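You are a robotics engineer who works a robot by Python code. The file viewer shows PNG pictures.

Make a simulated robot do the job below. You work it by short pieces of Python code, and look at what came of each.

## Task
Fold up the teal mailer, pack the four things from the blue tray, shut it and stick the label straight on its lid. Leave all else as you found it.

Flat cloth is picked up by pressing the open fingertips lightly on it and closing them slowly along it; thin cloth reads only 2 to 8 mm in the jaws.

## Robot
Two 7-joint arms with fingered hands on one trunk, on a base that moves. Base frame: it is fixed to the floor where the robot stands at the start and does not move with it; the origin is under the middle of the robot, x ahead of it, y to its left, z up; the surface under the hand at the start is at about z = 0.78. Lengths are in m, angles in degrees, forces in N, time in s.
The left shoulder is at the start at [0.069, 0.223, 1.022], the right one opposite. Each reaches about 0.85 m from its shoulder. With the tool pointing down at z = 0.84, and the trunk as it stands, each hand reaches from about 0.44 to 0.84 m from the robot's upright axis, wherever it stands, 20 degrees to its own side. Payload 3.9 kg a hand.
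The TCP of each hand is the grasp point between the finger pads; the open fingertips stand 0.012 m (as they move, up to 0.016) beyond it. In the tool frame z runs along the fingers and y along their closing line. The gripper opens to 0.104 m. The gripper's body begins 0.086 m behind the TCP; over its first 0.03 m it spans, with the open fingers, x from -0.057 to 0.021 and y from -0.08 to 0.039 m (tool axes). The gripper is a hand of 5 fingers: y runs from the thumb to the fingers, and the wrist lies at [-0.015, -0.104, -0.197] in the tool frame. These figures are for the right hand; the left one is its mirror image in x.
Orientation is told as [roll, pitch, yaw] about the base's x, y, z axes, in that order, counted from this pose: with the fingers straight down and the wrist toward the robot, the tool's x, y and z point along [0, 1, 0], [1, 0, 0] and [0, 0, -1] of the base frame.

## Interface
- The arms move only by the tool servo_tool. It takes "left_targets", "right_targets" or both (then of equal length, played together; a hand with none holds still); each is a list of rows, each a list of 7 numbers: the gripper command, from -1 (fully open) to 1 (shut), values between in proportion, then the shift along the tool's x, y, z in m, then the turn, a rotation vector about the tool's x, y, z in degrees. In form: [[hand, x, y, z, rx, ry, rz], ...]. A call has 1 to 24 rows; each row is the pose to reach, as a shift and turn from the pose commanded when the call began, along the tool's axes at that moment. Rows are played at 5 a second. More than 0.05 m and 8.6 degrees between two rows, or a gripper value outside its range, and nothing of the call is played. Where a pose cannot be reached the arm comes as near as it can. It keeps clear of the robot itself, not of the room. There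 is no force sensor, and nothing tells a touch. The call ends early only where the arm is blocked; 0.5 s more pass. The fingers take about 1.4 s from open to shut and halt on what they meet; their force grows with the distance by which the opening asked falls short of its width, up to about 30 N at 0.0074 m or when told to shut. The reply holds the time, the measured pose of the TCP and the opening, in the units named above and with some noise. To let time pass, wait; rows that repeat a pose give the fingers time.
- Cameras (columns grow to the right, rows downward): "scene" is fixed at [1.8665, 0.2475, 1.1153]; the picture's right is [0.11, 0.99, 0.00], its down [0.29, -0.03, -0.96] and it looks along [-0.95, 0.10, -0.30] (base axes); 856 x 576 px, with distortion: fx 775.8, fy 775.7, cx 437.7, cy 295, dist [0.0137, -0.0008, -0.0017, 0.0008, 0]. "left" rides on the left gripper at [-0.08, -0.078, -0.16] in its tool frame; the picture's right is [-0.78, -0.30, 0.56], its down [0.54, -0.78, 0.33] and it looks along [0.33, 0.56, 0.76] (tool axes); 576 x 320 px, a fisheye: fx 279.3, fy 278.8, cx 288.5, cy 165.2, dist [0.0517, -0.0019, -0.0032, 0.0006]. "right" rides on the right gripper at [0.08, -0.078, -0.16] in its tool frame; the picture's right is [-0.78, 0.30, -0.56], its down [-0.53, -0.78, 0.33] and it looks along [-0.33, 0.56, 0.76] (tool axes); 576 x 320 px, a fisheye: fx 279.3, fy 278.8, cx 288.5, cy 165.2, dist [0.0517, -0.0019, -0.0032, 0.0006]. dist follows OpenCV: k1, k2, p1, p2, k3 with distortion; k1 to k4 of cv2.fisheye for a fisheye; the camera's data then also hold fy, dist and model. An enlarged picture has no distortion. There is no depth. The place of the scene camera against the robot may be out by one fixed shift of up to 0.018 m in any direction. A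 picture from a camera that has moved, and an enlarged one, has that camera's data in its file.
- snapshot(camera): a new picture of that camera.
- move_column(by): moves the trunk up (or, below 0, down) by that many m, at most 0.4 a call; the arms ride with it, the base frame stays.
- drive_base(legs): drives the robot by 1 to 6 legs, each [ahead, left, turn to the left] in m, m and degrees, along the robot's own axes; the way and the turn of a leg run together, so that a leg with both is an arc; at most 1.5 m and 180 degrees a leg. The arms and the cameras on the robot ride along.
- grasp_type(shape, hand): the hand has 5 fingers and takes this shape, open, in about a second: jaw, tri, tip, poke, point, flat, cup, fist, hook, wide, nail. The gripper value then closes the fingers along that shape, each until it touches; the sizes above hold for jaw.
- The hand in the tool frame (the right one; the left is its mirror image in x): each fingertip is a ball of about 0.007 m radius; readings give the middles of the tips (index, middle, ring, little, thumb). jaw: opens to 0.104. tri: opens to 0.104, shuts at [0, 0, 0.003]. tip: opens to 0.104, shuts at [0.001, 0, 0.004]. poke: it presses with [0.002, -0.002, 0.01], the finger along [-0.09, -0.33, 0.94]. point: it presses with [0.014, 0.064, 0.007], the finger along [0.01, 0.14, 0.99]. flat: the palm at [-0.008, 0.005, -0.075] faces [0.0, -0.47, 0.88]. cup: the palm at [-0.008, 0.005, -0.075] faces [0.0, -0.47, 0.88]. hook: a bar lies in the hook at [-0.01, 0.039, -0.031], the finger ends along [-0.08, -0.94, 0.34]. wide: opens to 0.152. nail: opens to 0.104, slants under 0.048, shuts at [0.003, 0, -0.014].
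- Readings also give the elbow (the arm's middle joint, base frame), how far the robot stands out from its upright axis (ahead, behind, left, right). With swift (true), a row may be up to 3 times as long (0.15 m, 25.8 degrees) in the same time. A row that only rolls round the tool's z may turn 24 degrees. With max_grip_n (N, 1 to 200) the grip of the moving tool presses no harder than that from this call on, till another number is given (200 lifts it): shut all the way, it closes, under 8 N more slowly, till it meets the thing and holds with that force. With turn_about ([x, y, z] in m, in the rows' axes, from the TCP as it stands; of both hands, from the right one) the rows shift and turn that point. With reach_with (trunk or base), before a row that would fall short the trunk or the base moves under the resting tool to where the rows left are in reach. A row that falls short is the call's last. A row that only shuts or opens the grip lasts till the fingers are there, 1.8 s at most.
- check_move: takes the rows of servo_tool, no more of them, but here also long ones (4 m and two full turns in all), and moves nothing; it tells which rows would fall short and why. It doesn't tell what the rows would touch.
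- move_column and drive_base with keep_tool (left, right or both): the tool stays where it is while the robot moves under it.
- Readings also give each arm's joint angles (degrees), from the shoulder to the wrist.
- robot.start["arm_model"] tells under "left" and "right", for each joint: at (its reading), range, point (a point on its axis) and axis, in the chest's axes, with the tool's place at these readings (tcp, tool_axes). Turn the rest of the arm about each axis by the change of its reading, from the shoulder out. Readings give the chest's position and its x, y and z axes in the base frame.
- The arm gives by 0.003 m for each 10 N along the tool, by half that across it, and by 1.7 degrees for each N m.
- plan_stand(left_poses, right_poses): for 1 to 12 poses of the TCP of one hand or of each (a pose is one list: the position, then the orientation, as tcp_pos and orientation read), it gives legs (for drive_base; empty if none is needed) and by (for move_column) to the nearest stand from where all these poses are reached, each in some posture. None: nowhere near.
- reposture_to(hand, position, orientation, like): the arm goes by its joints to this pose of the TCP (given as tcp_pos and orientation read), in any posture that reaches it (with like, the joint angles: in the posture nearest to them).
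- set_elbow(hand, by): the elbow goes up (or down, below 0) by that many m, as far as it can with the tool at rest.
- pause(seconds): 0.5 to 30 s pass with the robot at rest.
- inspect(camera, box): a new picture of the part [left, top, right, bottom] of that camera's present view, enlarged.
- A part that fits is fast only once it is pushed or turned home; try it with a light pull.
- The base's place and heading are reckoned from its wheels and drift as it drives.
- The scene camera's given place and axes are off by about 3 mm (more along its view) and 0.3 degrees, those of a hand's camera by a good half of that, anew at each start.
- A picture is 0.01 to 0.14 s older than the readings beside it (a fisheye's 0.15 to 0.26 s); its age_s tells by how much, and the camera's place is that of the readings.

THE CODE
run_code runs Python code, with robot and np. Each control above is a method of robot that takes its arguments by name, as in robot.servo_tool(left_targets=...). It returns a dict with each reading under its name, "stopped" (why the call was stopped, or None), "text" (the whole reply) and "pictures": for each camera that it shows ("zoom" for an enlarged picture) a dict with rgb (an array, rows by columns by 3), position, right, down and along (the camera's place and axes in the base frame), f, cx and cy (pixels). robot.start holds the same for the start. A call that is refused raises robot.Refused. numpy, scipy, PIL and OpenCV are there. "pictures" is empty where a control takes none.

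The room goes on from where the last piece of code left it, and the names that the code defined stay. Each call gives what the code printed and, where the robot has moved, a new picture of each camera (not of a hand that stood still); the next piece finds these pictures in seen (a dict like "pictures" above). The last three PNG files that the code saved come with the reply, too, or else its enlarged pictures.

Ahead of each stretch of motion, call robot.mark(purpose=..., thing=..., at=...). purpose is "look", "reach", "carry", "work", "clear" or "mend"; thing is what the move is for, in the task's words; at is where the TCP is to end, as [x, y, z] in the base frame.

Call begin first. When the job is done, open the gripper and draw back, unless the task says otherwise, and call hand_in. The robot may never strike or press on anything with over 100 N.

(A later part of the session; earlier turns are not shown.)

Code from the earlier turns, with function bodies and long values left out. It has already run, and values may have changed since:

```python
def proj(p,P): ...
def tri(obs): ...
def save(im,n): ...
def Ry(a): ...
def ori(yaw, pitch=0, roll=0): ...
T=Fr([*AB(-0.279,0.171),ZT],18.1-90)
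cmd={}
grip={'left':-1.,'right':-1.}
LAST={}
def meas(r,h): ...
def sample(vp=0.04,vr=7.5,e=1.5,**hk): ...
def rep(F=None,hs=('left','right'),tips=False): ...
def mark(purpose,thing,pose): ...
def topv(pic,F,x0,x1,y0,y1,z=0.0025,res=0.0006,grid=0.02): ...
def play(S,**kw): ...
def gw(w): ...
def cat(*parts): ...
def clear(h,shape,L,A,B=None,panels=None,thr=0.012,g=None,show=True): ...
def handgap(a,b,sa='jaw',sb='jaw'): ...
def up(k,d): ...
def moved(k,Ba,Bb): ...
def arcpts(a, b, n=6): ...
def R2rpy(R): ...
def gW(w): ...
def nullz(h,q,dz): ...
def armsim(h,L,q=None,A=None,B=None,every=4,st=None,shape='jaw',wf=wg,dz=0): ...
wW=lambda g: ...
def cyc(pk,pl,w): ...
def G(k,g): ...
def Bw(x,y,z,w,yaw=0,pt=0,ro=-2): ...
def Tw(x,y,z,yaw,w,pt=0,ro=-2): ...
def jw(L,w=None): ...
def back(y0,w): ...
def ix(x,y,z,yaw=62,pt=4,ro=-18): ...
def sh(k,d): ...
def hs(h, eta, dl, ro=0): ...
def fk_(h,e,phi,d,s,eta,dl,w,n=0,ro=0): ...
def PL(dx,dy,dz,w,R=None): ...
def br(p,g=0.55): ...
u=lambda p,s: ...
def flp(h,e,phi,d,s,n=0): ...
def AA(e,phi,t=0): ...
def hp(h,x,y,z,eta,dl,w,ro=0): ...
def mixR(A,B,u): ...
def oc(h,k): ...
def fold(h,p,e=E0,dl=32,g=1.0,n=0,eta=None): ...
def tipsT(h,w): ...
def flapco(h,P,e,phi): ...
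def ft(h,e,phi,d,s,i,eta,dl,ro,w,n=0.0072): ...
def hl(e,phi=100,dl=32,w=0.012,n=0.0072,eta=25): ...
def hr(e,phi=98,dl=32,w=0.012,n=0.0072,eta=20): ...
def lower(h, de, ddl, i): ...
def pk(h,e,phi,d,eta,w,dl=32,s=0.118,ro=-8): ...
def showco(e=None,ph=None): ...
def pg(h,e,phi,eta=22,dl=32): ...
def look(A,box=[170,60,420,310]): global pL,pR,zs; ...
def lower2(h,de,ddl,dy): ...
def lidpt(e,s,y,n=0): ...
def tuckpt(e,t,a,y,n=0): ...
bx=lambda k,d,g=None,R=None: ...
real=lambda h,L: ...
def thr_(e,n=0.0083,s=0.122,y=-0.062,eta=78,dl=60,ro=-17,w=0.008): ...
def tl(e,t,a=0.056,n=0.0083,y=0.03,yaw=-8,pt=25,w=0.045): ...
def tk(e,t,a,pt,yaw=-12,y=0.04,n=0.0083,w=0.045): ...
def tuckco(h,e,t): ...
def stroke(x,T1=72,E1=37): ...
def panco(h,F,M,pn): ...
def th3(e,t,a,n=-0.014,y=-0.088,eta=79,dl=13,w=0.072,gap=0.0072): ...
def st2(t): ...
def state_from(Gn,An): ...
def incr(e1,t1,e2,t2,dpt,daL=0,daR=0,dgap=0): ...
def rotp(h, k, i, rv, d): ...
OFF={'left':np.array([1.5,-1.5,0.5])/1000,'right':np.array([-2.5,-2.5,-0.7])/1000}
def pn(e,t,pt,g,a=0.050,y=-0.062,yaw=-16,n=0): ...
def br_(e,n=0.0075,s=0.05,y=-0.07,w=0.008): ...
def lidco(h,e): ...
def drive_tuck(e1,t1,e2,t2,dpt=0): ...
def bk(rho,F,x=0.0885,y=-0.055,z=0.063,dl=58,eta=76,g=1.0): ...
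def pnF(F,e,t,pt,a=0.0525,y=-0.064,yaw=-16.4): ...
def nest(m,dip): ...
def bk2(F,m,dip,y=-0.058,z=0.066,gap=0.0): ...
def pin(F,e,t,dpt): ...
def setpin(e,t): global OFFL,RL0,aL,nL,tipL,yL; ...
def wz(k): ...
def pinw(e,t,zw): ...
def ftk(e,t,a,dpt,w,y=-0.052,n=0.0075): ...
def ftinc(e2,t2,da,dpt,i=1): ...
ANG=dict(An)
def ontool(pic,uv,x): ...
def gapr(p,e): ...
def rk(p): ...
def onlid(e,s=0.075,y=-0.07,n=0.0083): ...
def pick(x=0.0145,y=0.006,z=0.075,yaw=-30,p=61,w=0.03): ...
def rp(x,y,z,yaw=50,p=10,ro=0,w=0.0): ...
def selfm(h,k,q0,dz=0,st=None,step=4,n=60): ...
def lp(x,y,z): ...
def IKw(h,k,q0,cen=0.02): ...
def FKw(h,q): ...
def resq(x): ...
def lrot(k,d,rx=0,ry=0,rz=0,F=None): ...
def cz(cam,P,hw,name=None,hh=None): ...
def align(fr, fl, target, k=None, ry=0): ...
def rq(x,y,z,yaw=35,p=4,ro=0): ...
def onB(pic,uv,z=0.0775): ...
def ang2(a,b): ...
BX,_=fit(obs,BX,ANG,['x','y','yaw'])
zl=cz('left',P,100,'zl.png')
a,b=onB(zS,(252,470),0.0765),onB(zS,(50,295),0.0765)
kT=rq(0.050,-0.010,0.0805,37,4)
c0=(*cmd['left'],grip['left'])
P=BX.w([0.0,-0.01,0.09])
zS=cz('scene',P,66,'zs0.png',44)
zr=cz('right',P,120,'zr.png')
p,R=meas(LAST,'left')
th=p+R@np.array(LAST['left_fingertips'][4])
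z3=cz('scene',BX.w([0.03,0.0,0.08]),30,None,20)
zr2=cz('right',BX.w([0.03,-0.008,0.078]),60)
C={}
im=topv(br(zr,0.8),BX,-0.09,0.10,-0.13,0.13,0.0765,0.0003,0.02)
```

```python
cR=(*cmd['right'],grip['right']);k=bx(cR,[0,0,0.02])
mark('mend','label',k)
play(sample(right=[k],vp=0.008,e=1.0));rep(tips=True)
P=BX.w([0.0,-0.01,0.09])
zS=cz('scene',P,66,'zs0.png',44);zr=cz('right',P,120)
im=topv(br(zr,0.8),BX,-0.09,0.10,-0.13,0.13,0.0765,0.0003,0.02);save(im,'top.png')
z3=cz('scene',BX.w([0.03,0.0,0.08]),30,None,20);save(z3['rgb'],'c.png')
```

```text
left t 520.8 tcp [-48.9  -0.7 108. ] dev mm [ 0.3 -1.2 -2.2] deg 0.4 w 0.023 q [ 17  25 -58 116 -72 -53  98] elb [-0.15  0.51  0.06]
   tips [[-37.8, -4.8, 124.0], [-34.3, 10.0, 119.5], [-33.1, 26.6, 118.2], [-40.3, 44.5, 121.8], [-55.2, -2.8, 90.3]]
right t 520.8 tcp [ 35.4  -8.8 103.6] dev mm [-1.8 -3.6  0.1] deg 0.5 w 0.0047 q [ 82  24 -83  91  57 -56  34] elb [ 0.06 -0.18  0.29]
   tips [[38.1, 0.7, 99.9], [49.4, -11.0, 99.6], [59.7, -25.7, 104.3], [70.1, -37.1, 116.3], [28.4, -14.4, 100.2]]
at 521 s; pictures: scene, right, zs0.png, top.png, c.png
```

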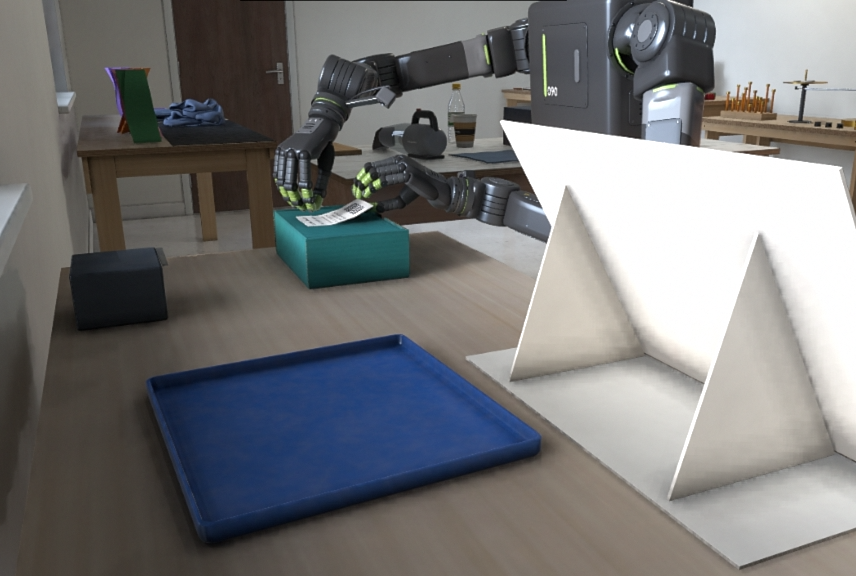

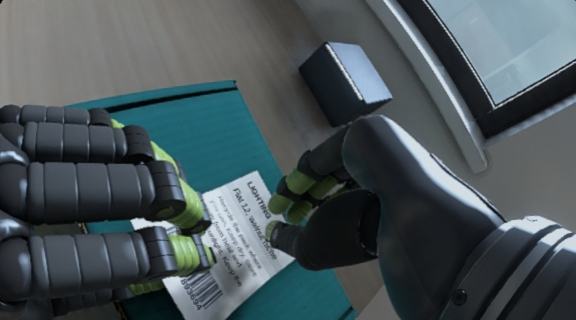

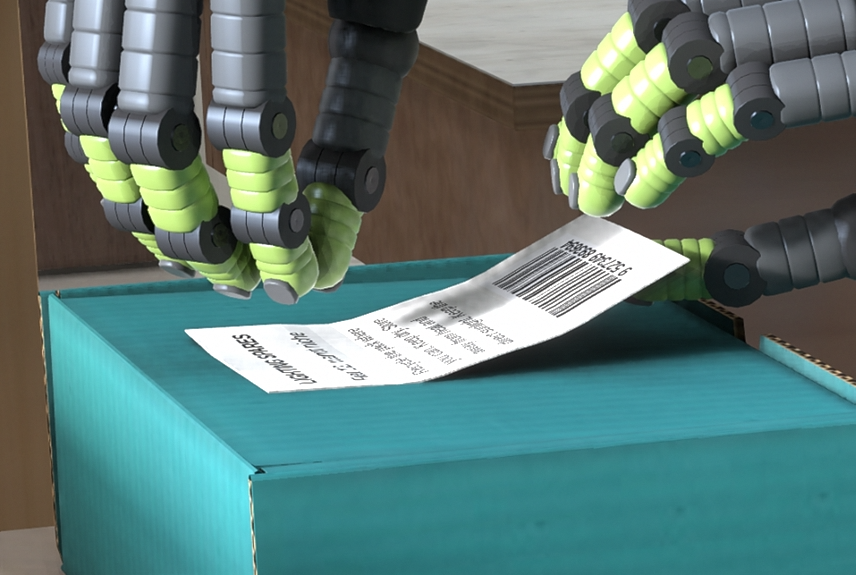

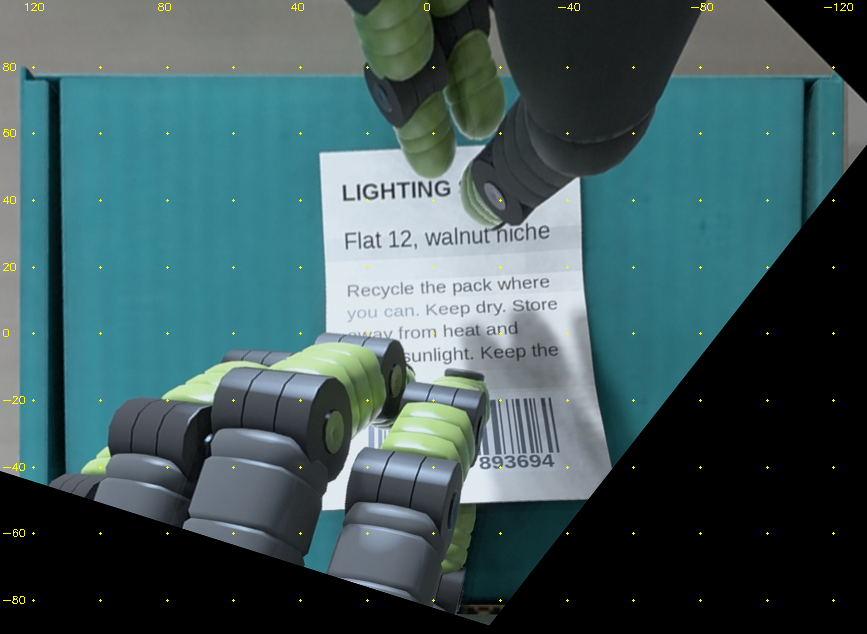

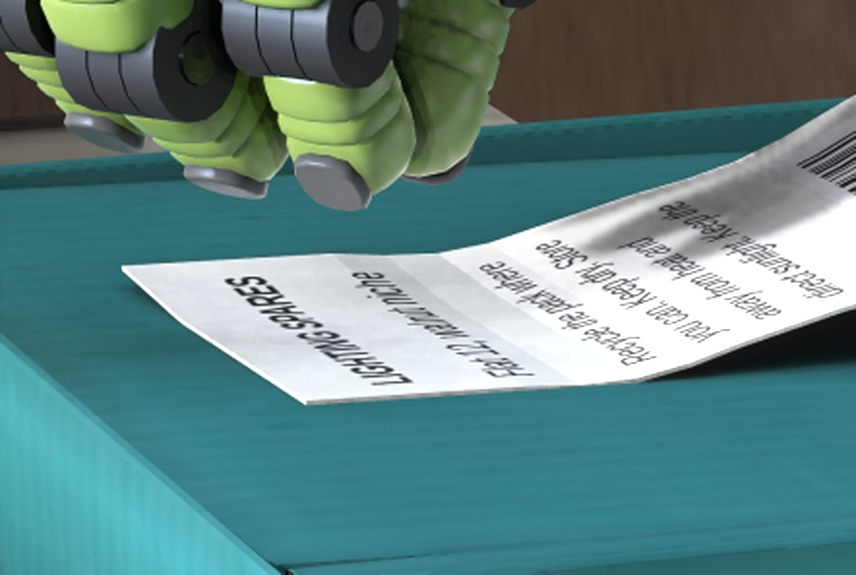

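```python
c0=(*cmd['left'],grip['left']);k=bx(c0,[-0.017,0.003,0.002])
mark('clear','label',k)
play(sample(left=[k],vp=0.005,e=1.2));rep(BX,('left',),tips=True)
P=BX.w([0.0,-0.01,0.09])
zS=cz('scene',P,66,'zs0.png',44);zr=cz('right',P,120)
im=topv(br(zr,0.8),BX,-0.09,0.10,-0.13,0.13,0.0765,0.0003,0.02);save(im,'top.png');zl=cz('left',P,100,'zl.png')
```

```text
left t 522.6 tcp [-65.    3.1 110.9] dev mm [ 1.2 -0.4 -1.3] deg 0.4 w 0.0226 q [ 16  26 -59 119 -72 -55  98] elb [-0.15  0.51  0.06]
   tips [[-53.9, -1.0, 126.9], [-50.4, 13.9, 122.4], [-49.2, 30.5, 121.1], [-56.4, 48.3, 124.7], [-71.3, 1.0, 93.2]]
at 523 s; pictures: scene, left, zs0.png, top.png, zl.png
```

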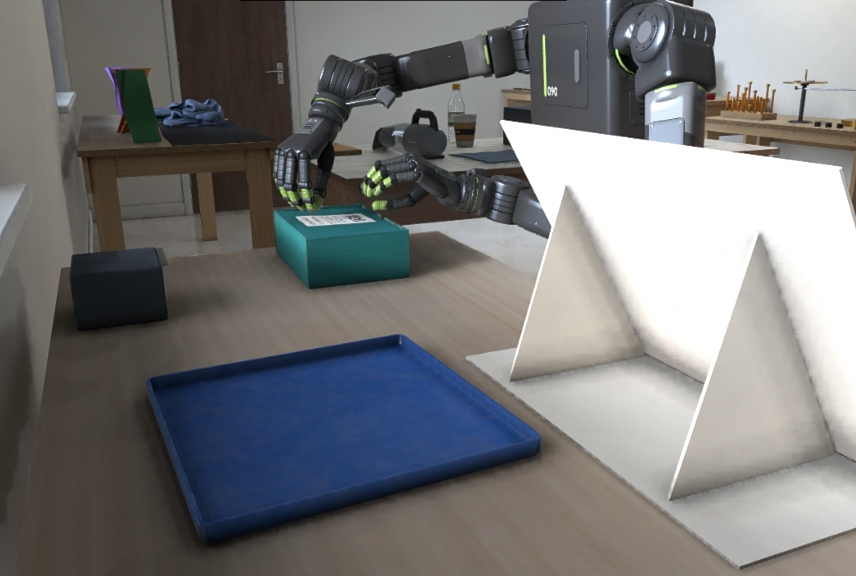

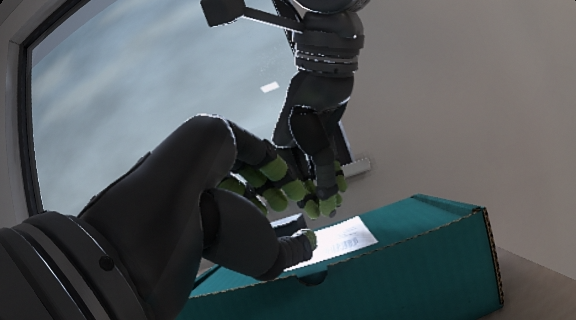

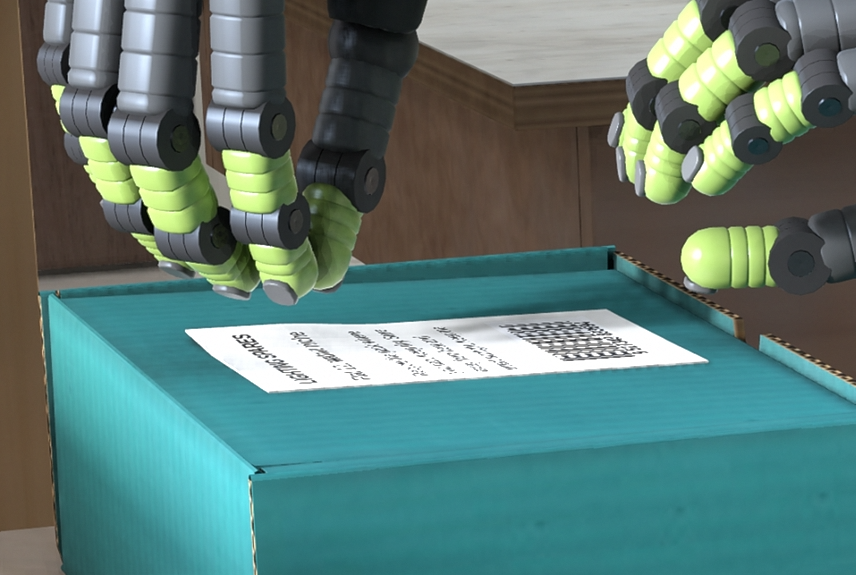

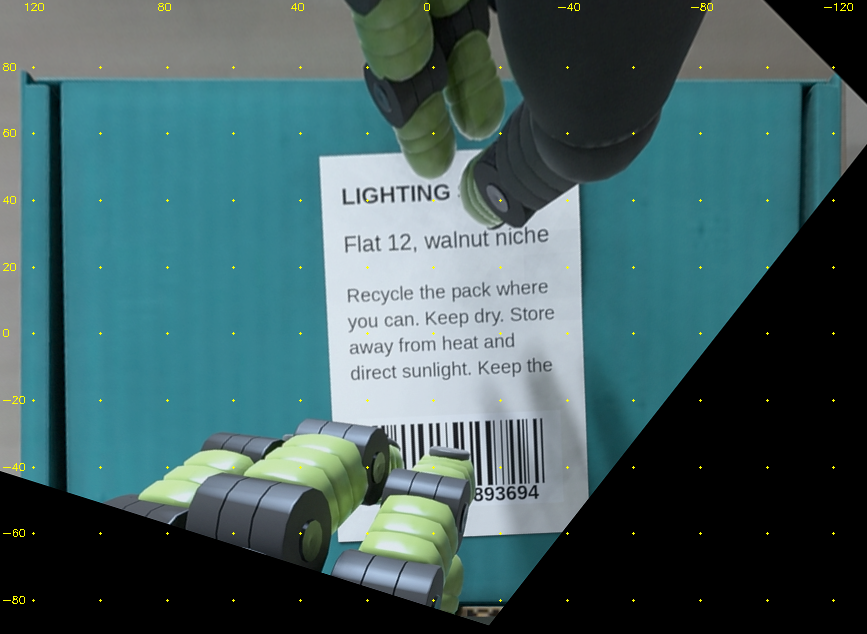

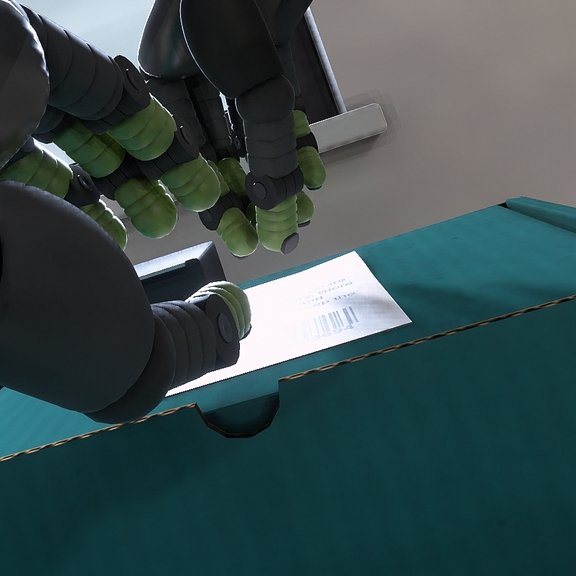

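```python
C={}
zr3=cz('right',BX.w([-0.03,-0.01,0.075]),110);save(br(zr3,0.8)['rgb'],'zr.png')
for nm,ob in (('nr',[(zS,(605,309)),(zl,(412,321))]),('fr',[(zS,(186,329)),(zl,(354,250))]),('lid back right',[(zl,(505,204)),(zS,(59,297))])):
    X,res=tri(ob);C[nm]=X;print(nm,(BX.l(X)*1000).round(1),res)
print(onB(zS,(708,361),0.072),onB(zS,(708,361),0.073),onB(zS,(267,392),0.0765))
print(proj(zr3,BX.w(np.array([[-0.062,0.028,0.072],[-0.059,-0.048,0.072],[0.054,0.034,0.0765]]))))
```

```text
nr [-58.4 -48.   73.9] [0.0009, 0.0009]
fr [ 55.2 -43.   78.8] [0.0011, 0.0011]
lid back right [  72.9 -112.6   75.9] [0.001, 0.001]
[-0.06317701  0.02226385  0.072     ] [-0.06162506  0.02682109  0.073     ] [0.05386807 0.0350478  0.0765    ]
[[173.46004949 318.15671366]
 [298.65035528 573.91789179]
 [488.45106828 172.07023188]]
at 523 s; pictures: zr.png
```

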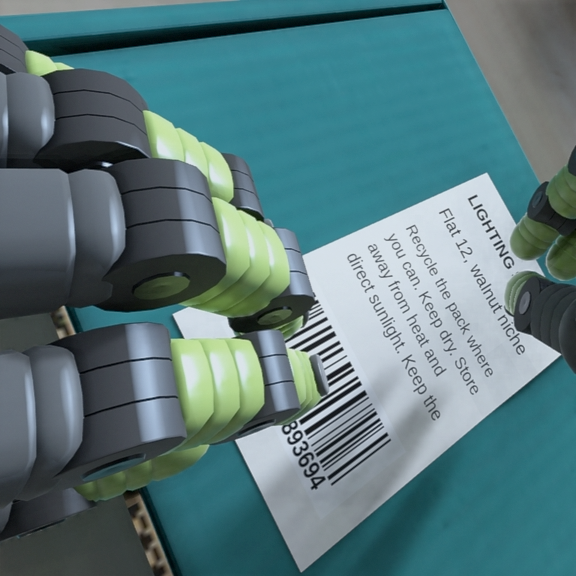

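```python
OFF['right']=np.array([-0.0015,-0.003,0.0005]);TRr=np.array(LAST['right_fingertips'])
RW=Ry(-3)@ori(37,4)
def rw(x,yl,dz=-0.003):
    # middle fingertip on the label; yl counts from the label's long middle line
    y=-0.0048+(x-0.055)*0.045+yl
    return oc('right',(*BX.pose(np.array([x,y,0.0857+(x-0.04)*0.026+dz]),RW,TRr[1]),grip['right']))
print((TRr-TRr[1])@RW.T*1000)
kLr=(*T.pose(np.array([0.235,0.375,0.175]),ori(-20,52),np.zeros(3)),-1.0)
c0=(*cmd['left'],grip['left'])
Sl=sample(left=[G(lrot(c0,[-0.012,0.045,0.035],ry=4,F=BX),gw(0.04)),kLr],vp=0.03,e=2);print(len(Sl['left']))
armsim('left',Sl['left'],every=2);clear('left','jaw',Sl['left'],ANG,thr=0.015)
for x in (0.021,-0.007,-0.034): print(x,handgap(c0,rw(x,0.02)),handgap(kLr,rw(x,0.02)))
armsim('right',[rw(0.05,0.022),rw(0.05,-0.032),rw(-0.034,-0.032),rw(-0.034,0.035)],every=1)
```

```text
[[-11.27309498  11.78463795  -0.42383714]
 [  0.           0.           0.        ]
 [  9.92330445 -14.73722161   5.28699612]
 [ 19.64582914 -26.07930807  17.94438876]
 [-21.02422021  -3.31993474  -0.5100961 ]]
9
   0 [ 15  27 -58 122 -70 -55  96] m22 elb [-0.16  0.52  0.06] wr [-0.03  0.25  0.11] sign186 box163
   2 [ 15  35 -54 133 -57 -56  89] m11 elb [-0.16  0.56  0.08] wr [-0.04  0.29  0.15] sign179 box180
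   4 [ 17  50 -48 137 -44 -51  88] m6 elb [-0.16  0.62  0.14] wr [-0.02  0.36  0.18] sign183 box187
   6 [ 20  65 -42 135 -34 -40  92] m9 elb [-0.17  0.67  0.21] wr [0.01 0.42 0.2 ] sign178 box201
   8 [ 22  70 -40 130 -31 -31  95] m14 elb [-0.17  0.69  0.24] wr [0.03 0.46 0.21] sign156 box213
 => left rows 9 margin 6 err 0.000 sign 156 box 163 table 57 jump 7
0.021 (8, 'fing', 'thumb') (134, 'fing', 'palm')
-0.007 (-14, 'fing', 'thumb') (128, 'cam', 'cam')
-0.034 (-7, 'thumb', 'thumb') (121, 'cam', 'cam')
   0 [ 80  19 -85  89  49 -55  39] m42 elb [ 0.07 -0.16  0.27] wr [0.2  0.12 0.27] sign414 box144
   1 [ 79  28 -84  94  52 -53  35] m50 elb [ 0.05 -0.2   0.28] wr [0.2  0.06 0.27] sign468 box147
   2 [ 76  34 -85 113  42 -61  48] m30 elb [ 0.03 -0.23  0.27] wr [0.12 0.06 0.27] sign477 box155
   3 [ 76  22 -85 107  40 -65  52] m36 elb [ 0.06 -0.17  0.26] wr [0.12 0.13 0.27] sign412 box153
 => right rows 4 margin 30 err 0.000 sign 412 box 144 table 208 jump 19
at 523 s; pictures: none, as the robot has not moved
```

```python
kLr=(*T.pose(np.array([0.26,0.365,0.18]),ori(-22,52),np.zeros(3)),-1.0)
Sl=sample(left=[G(lrot(c0,[-0.004,0.05,0.04],ry=4,F=BX),gw(0.04)),kLr],vp=0.03,e=2);armsim('left',Sl['left'],every=100);clear('left','jaw',Sl['left'],ANG,thr=0.012)
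Sr=cat(dict(right=[rw(0.051,0.018,0.008),rw(0.051,0.022,-0.003)],vp=0.009,e=1.0),
       dict(right=[rw(0.051,-0.031),rw(0.044,-0.033),rw(0.028,-0.033),rw(0.022,-0.028),rw(0.022,0.022)],vp=0.009,e=1.2))
n=len(Sr['right']);S={'right':Sr['right'],'left':Sl['left']+[Sl['left'][-1]]*(n-len(Sl['left']))};print(n,min(handgap(a,b)[0] for a,b in zip(S['left'],S['right'])))
mark('work','label',S['right'][-1])
play(S);rep(tips=True)
P=BX.w([0.0,-0.01,0.08])
zS=cz('scene',P,66,'zs0.png',44);zr=cz('right',P,150)
im=topv(br(zr,0.8),BX,-0.09,0.10,-0.13,0.13,0.075,0.0003,0.02);save(im,'top.png')
```

```text
0 [ 15  27 -58 122 -70 -55  96] m22 elb [-0.16  0.52  0.06] wr [-0.03  0.25  0.11] sign185 box161
   8 [ 29  67 -43 125 -25 -27  89] m18 elb [-0.15  0.68  0.23] wr [0.06 0.46 0.22] sign142 box200
 => left rows 9 margin 8 err 0.000 sign 142 box 161 table 57 jump 7
22 21
left t 528.2 tcp [  6.  187.1 181. ] dev mm [1.3 0.4 1. ] deg 0.2 w 0.0981 q [ 31  67 -45 125 -26 -28  90] elb [-0.15  0.68  0.23]
   tips [[38.9, 167.3, 225.4], [46.0, 182.2, 224.6], [50.4, 199.8, 228.4], [41.2, 219.8, 238.9], [-26.1, 199.6, 133.3]]
right t 528.2 tcp [ 9.  20.4 89.3] dev mm [-0.3 -0.6  4.4] deg 0.4 w 0.003 q [ 78  22 -84  97  46 -58  42] elb [ 0.06 -0.17  0.27]
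   tips [[11.9, 29.9, 85.7], [23.3, 18.2, 86.1], [33.2, 3.5, 91.3], [43.0, -7.9, 103.9], [0.9, 16.0, 85.4]]
at 528 s; pictures: scene, right, left, zs0.png, top.png
```

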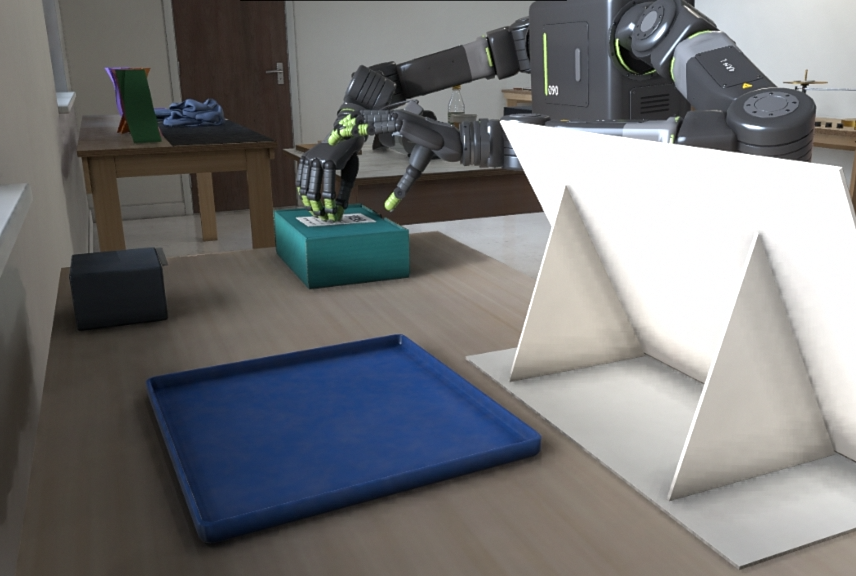

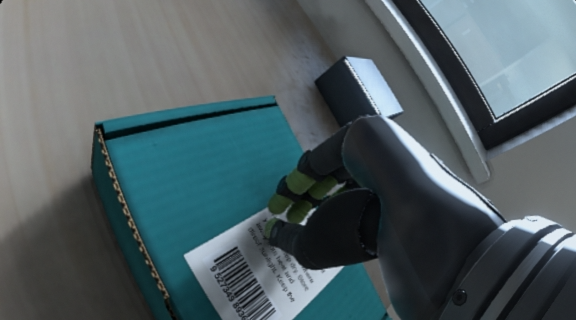

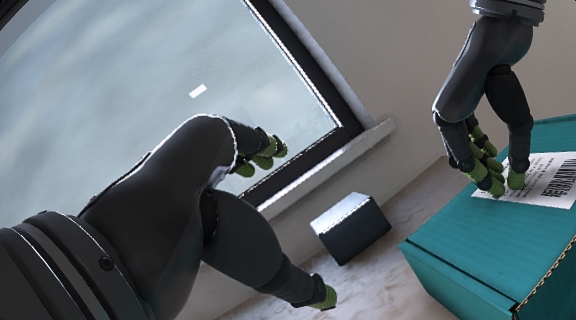

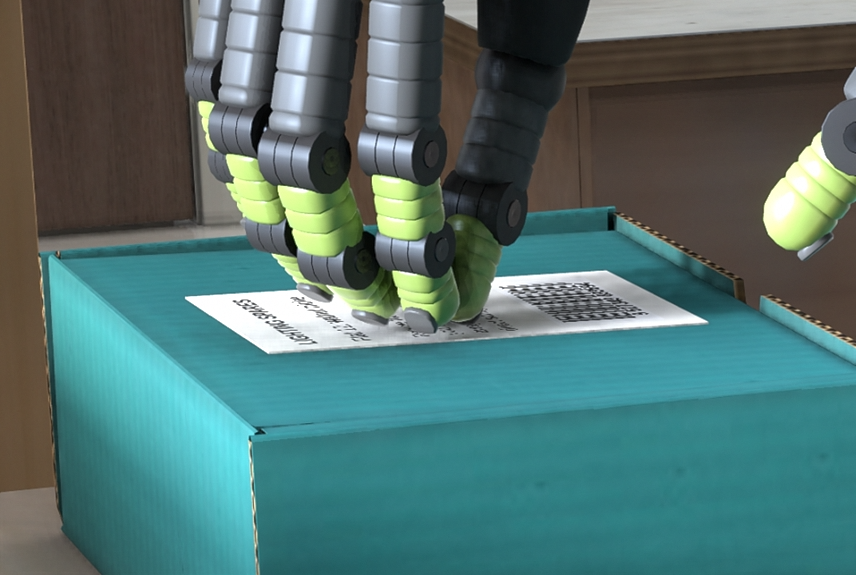

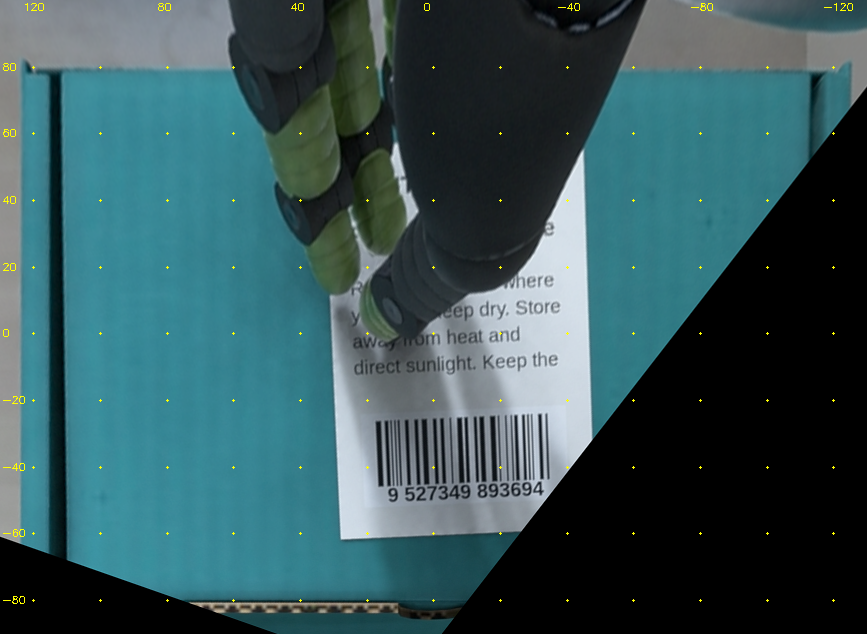

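```python
d_=-0.0024
Sr=cat(dict(right=[rw(0.014,0.020,d_),rw(0.0,0.020,d_),rw(-0.006,0.014,d_),rw(-0.006,-0.027,d_),rw(-0.012,-0.032,d_),rw(-0.029,-0.032,d_),rw(-0.035,-0.029,d_),rw(-0.035,0.022,d_),rw(-0.035,0.034,d_)],vp=0.009,e=1.2),
       dict(right=[rw(-0.035,0.033,0.012)],vp=0.009,e=0.8))
print(len(Sr['right']))
mark('work','label',Sr['right'][-1])
play({'right':Sr['right'][:-2]});rep(BX,('right',),tips=True)
zS=cz('scene',P,66,'zs0.png',44);zl=cz('left',P,80,'zl.png')
```

```text
22
right t 532.6 tcp [-48.   29.8  86.7] dev mm [-0.3 -0.7  2.7] deg 0.4 w 0.0036 q [ 77  23 -84 108  40 -65  52] elb [ 0.06 -0.18  0.26]
   tips [[-45.1, 39.2, 83.1], [-33.8, 27.5, 83.4], [-23.8, 12.8, 88.6], [-13.9, 1.4, 101.2], [-56.1, 25.4, 82.8]]
at 533 s; pictures: scene, right, zs0.png, zl.png
```

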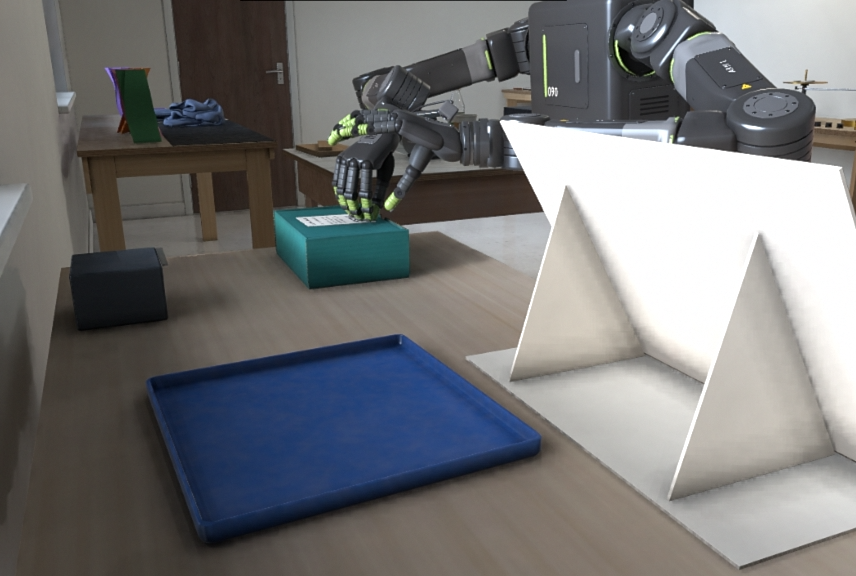

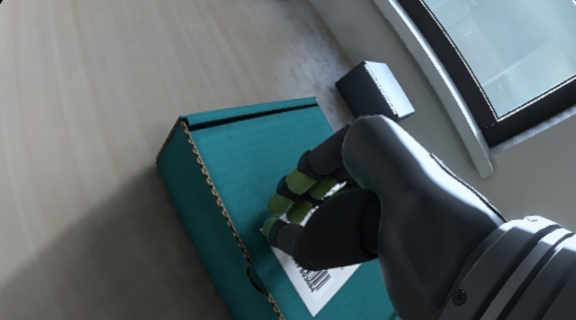

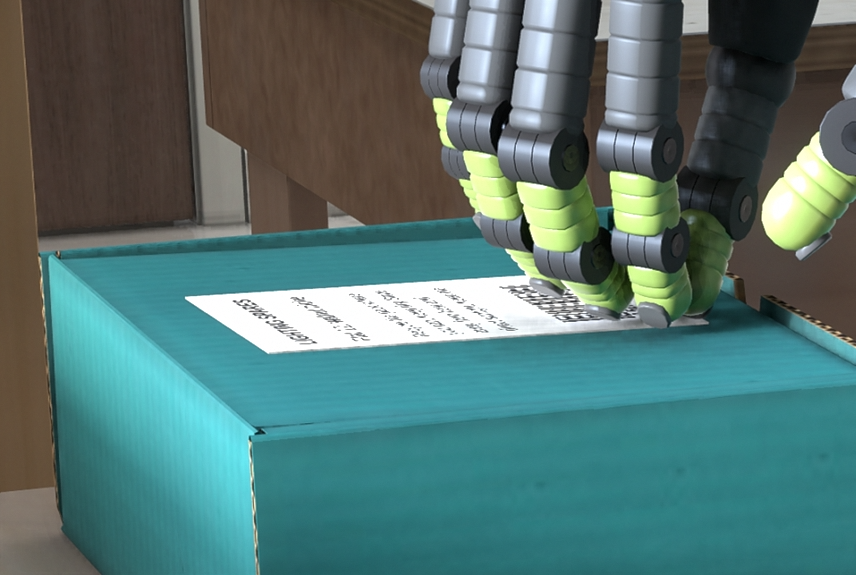

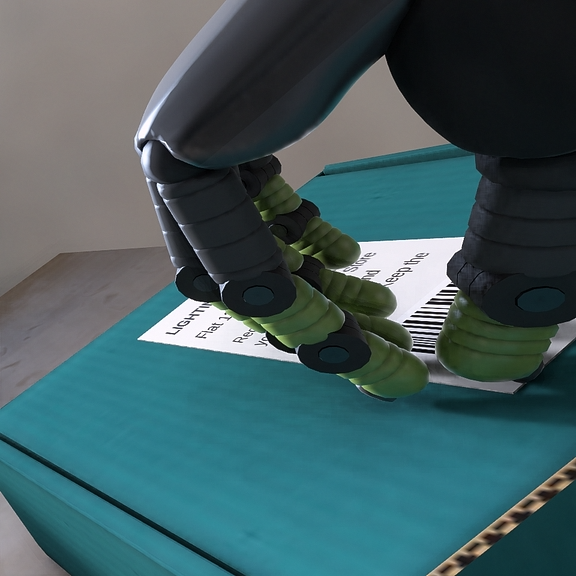

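```python
cR=(*cmd['right'],grip['right'])
kE=bx(cR,[0.035,-0.17,0.105],-1.0)
S=sample(right=[bx(cR,[0.0,-0.002,0.02]),bx(cR,[0.012,-0.06,0.075],gw(0.03)),kE],vp=0.03,e=1.8);print(len(S['right']))
armsim('right',S['right'],every=100);clear('right','jaw',real('right',S['right'][1:]),ANG,thr=0.006)
mark('clear','label',kE)
play(S);rep(tips=True)
P=BX.w([0.0,-0.005,0.075])
zS=cz('scene',P,48,'zs0.png',32);zr=cz('right',P,150);zl=cz('left',P,70,'zl.png')
im=topv(br(zr,0.8),BX,-0.11,0.10,-0.14,0.14,0.075,0.0003,0.02);save(im,'top.png')
```

```text
10
   0 [ 77  22 -84 108  41 -66  51] m35 elb [ 0.06 -0.17  0.26] wr [0.11 0.12 0.28] sign412 box163
   9 [ 85  48 -74 111  68 -62  27] m32 elb [-0.01 -0.3   0.32] wr [ 0.15 -0.04  0.37] sign561 box269
 => right rows 10 margin 31 err 0.000 sign 412 box 163 table 217 jump 4
left t 535.2 tcp [  6.4 186.6 178.7] dev mm [ 1.7 -0.  -1.3] deg 0.2 w 0.0981 q [ 31  67 -45 125 -25 -28  90] elb [-0.15  0.68  0.23]
   tips [[39.3, 166.8, 223.1], [46.3, 181.7, 222.3], [50.8, 199.3, 226.1], [41.6, 219.3, 236.6], [-25.7, 199.3, 131.0]]
right t 535.2 tcp [ -11.6 -143.6  190.9] dev mm [ 1.1 -4.1  1.9] deg 0.5 w 0.0936 q [ 86  49 -74 112  69 -61  26] elb [-0.01 -0.3   0.32]
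   tips [[29.2, -105.6, 192.4], [38.8, -118.9, 193.3], [48.3, -132.2, 195.5], [54.6, -146.5, 214.6], [-55.1, -176.9, 181.3]]
at 535 s; pictures: scene, right, zs0.png, zl.png, top.png
```

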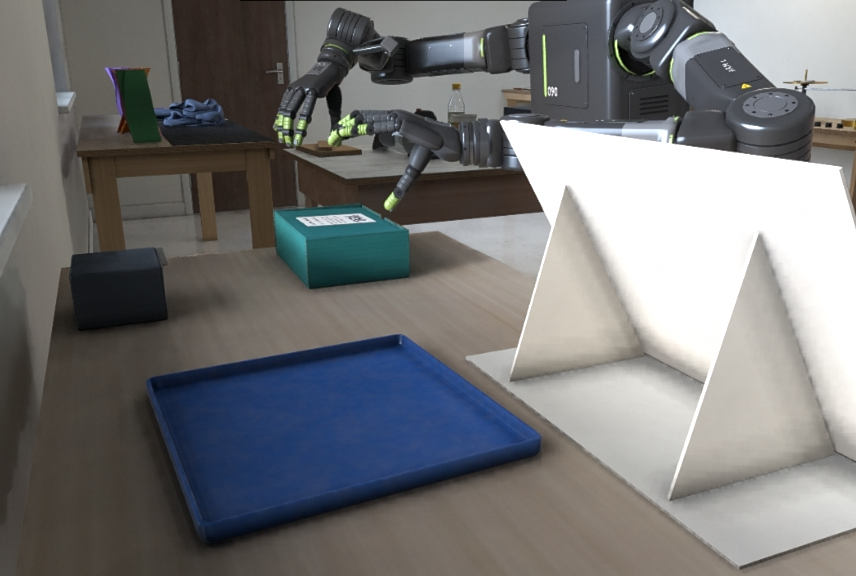

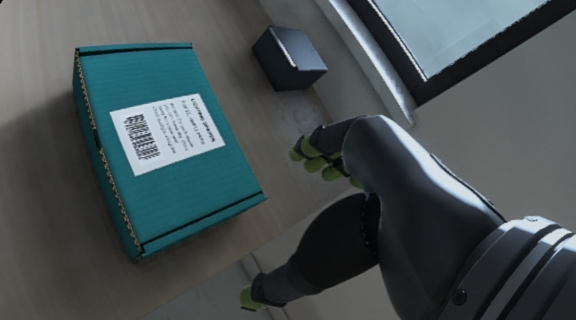

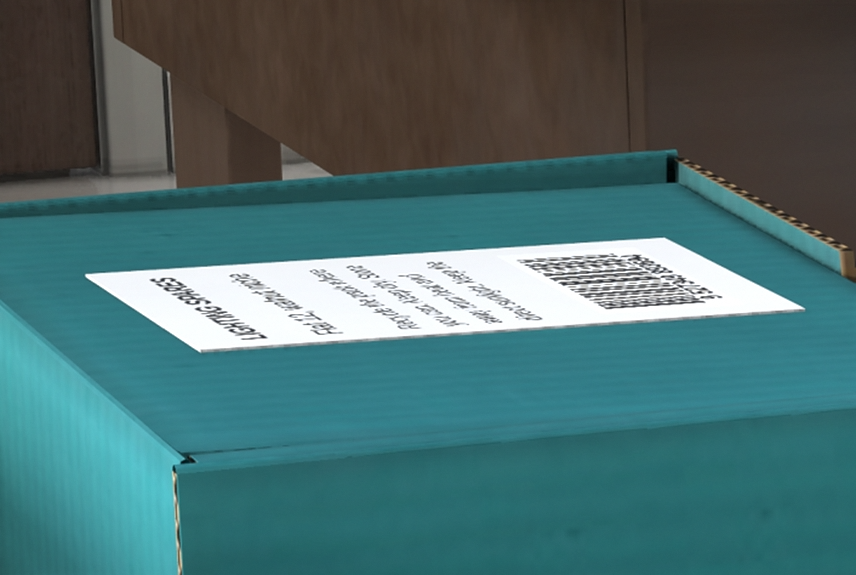

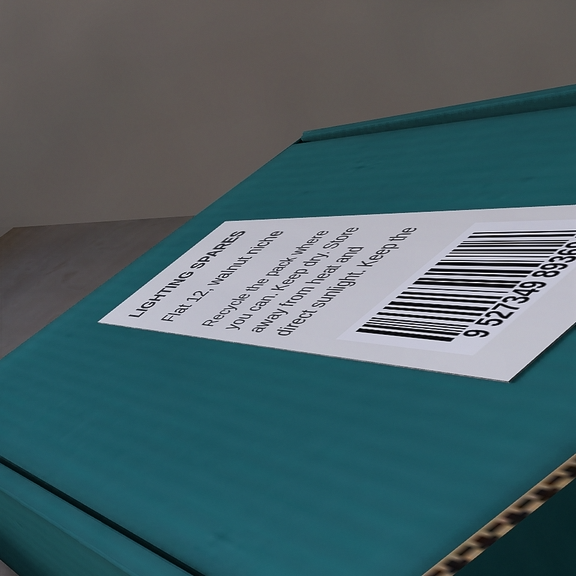

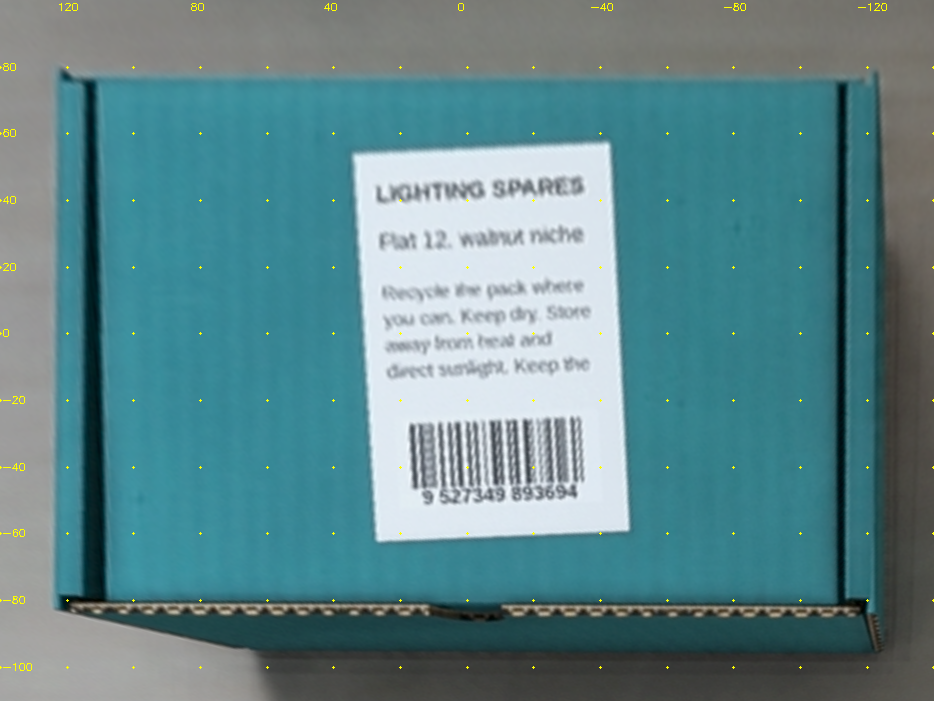

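```python
a=cz('scene',BX.w([-0.035,0.01,0.074]),24,None,16);b=cz('scene',BX.w([0.03,0.01,0.076]),24,None,16)
save(np.vstack([a['rgb'][120:470],b['rgb'][120:470]]),'a.png')
c=cz('right',BX.w([0,-0.007,0.075]),65);d=cz('left',BX.w([-0.03,0.0,0.075]),45)
save(np.hstack([br(c,0.8)['rgb'],br(d,0.8)['rgb']]),'b.png')
now=robot.snapshot(camera='scene')['pictures']['scene']['rgb'];st=robot.start['pictures']['scene']['rgb']
save(np.vstack([st,now]),'c.png')
```

```text
at 535 s; pictures: a.png, b.png, c.png
```

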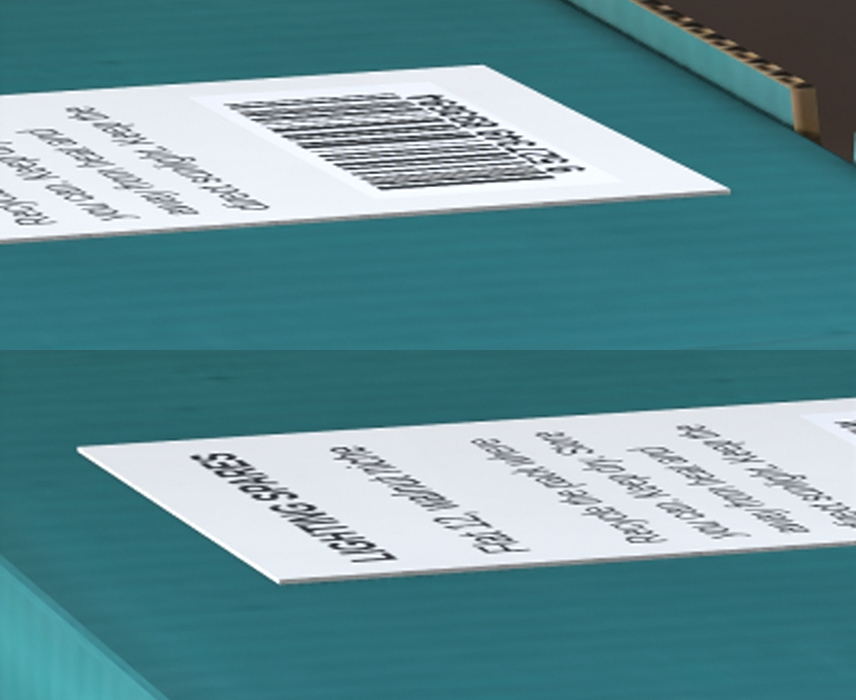

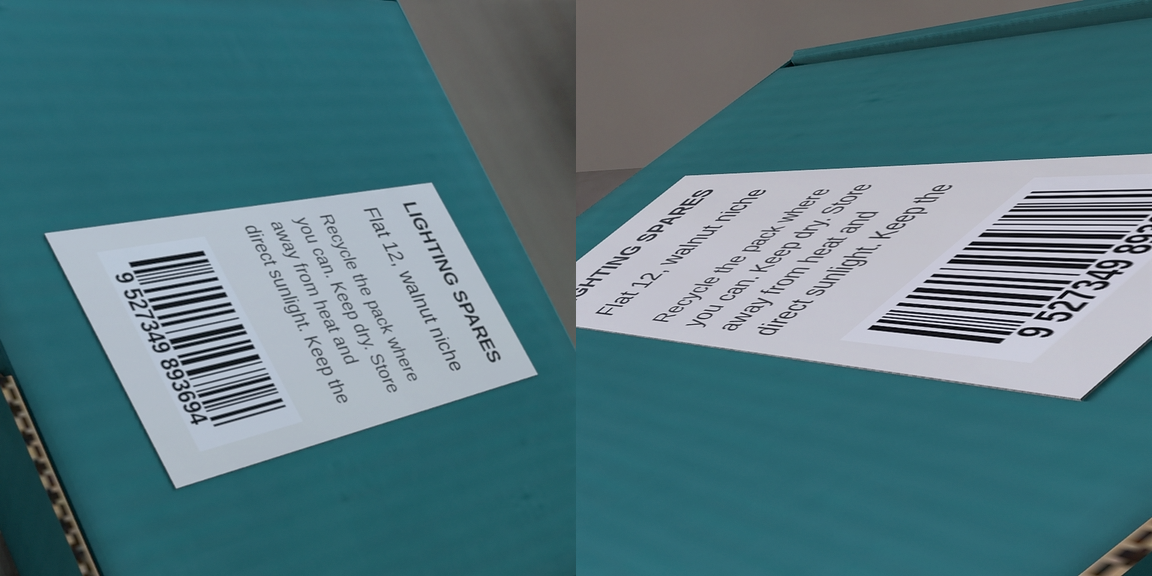

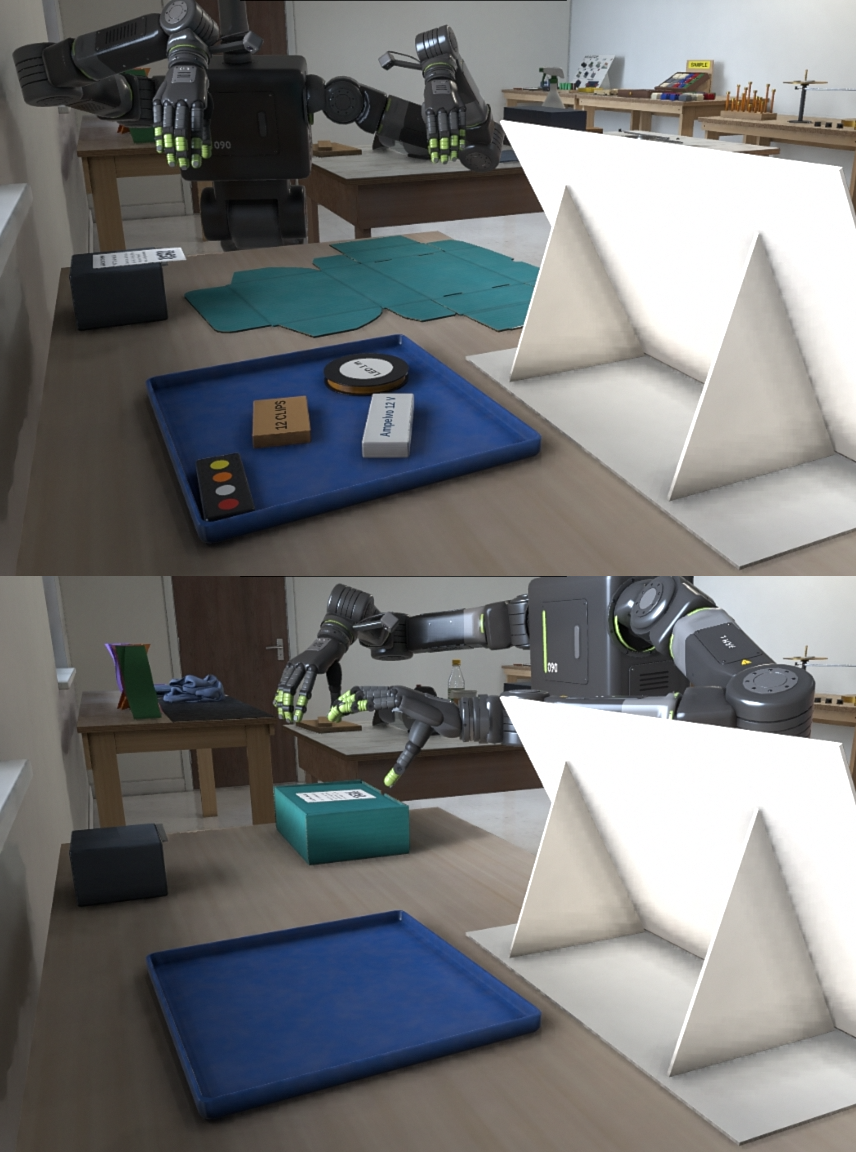

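Request:
hand_in()

```text
Handed in.
```

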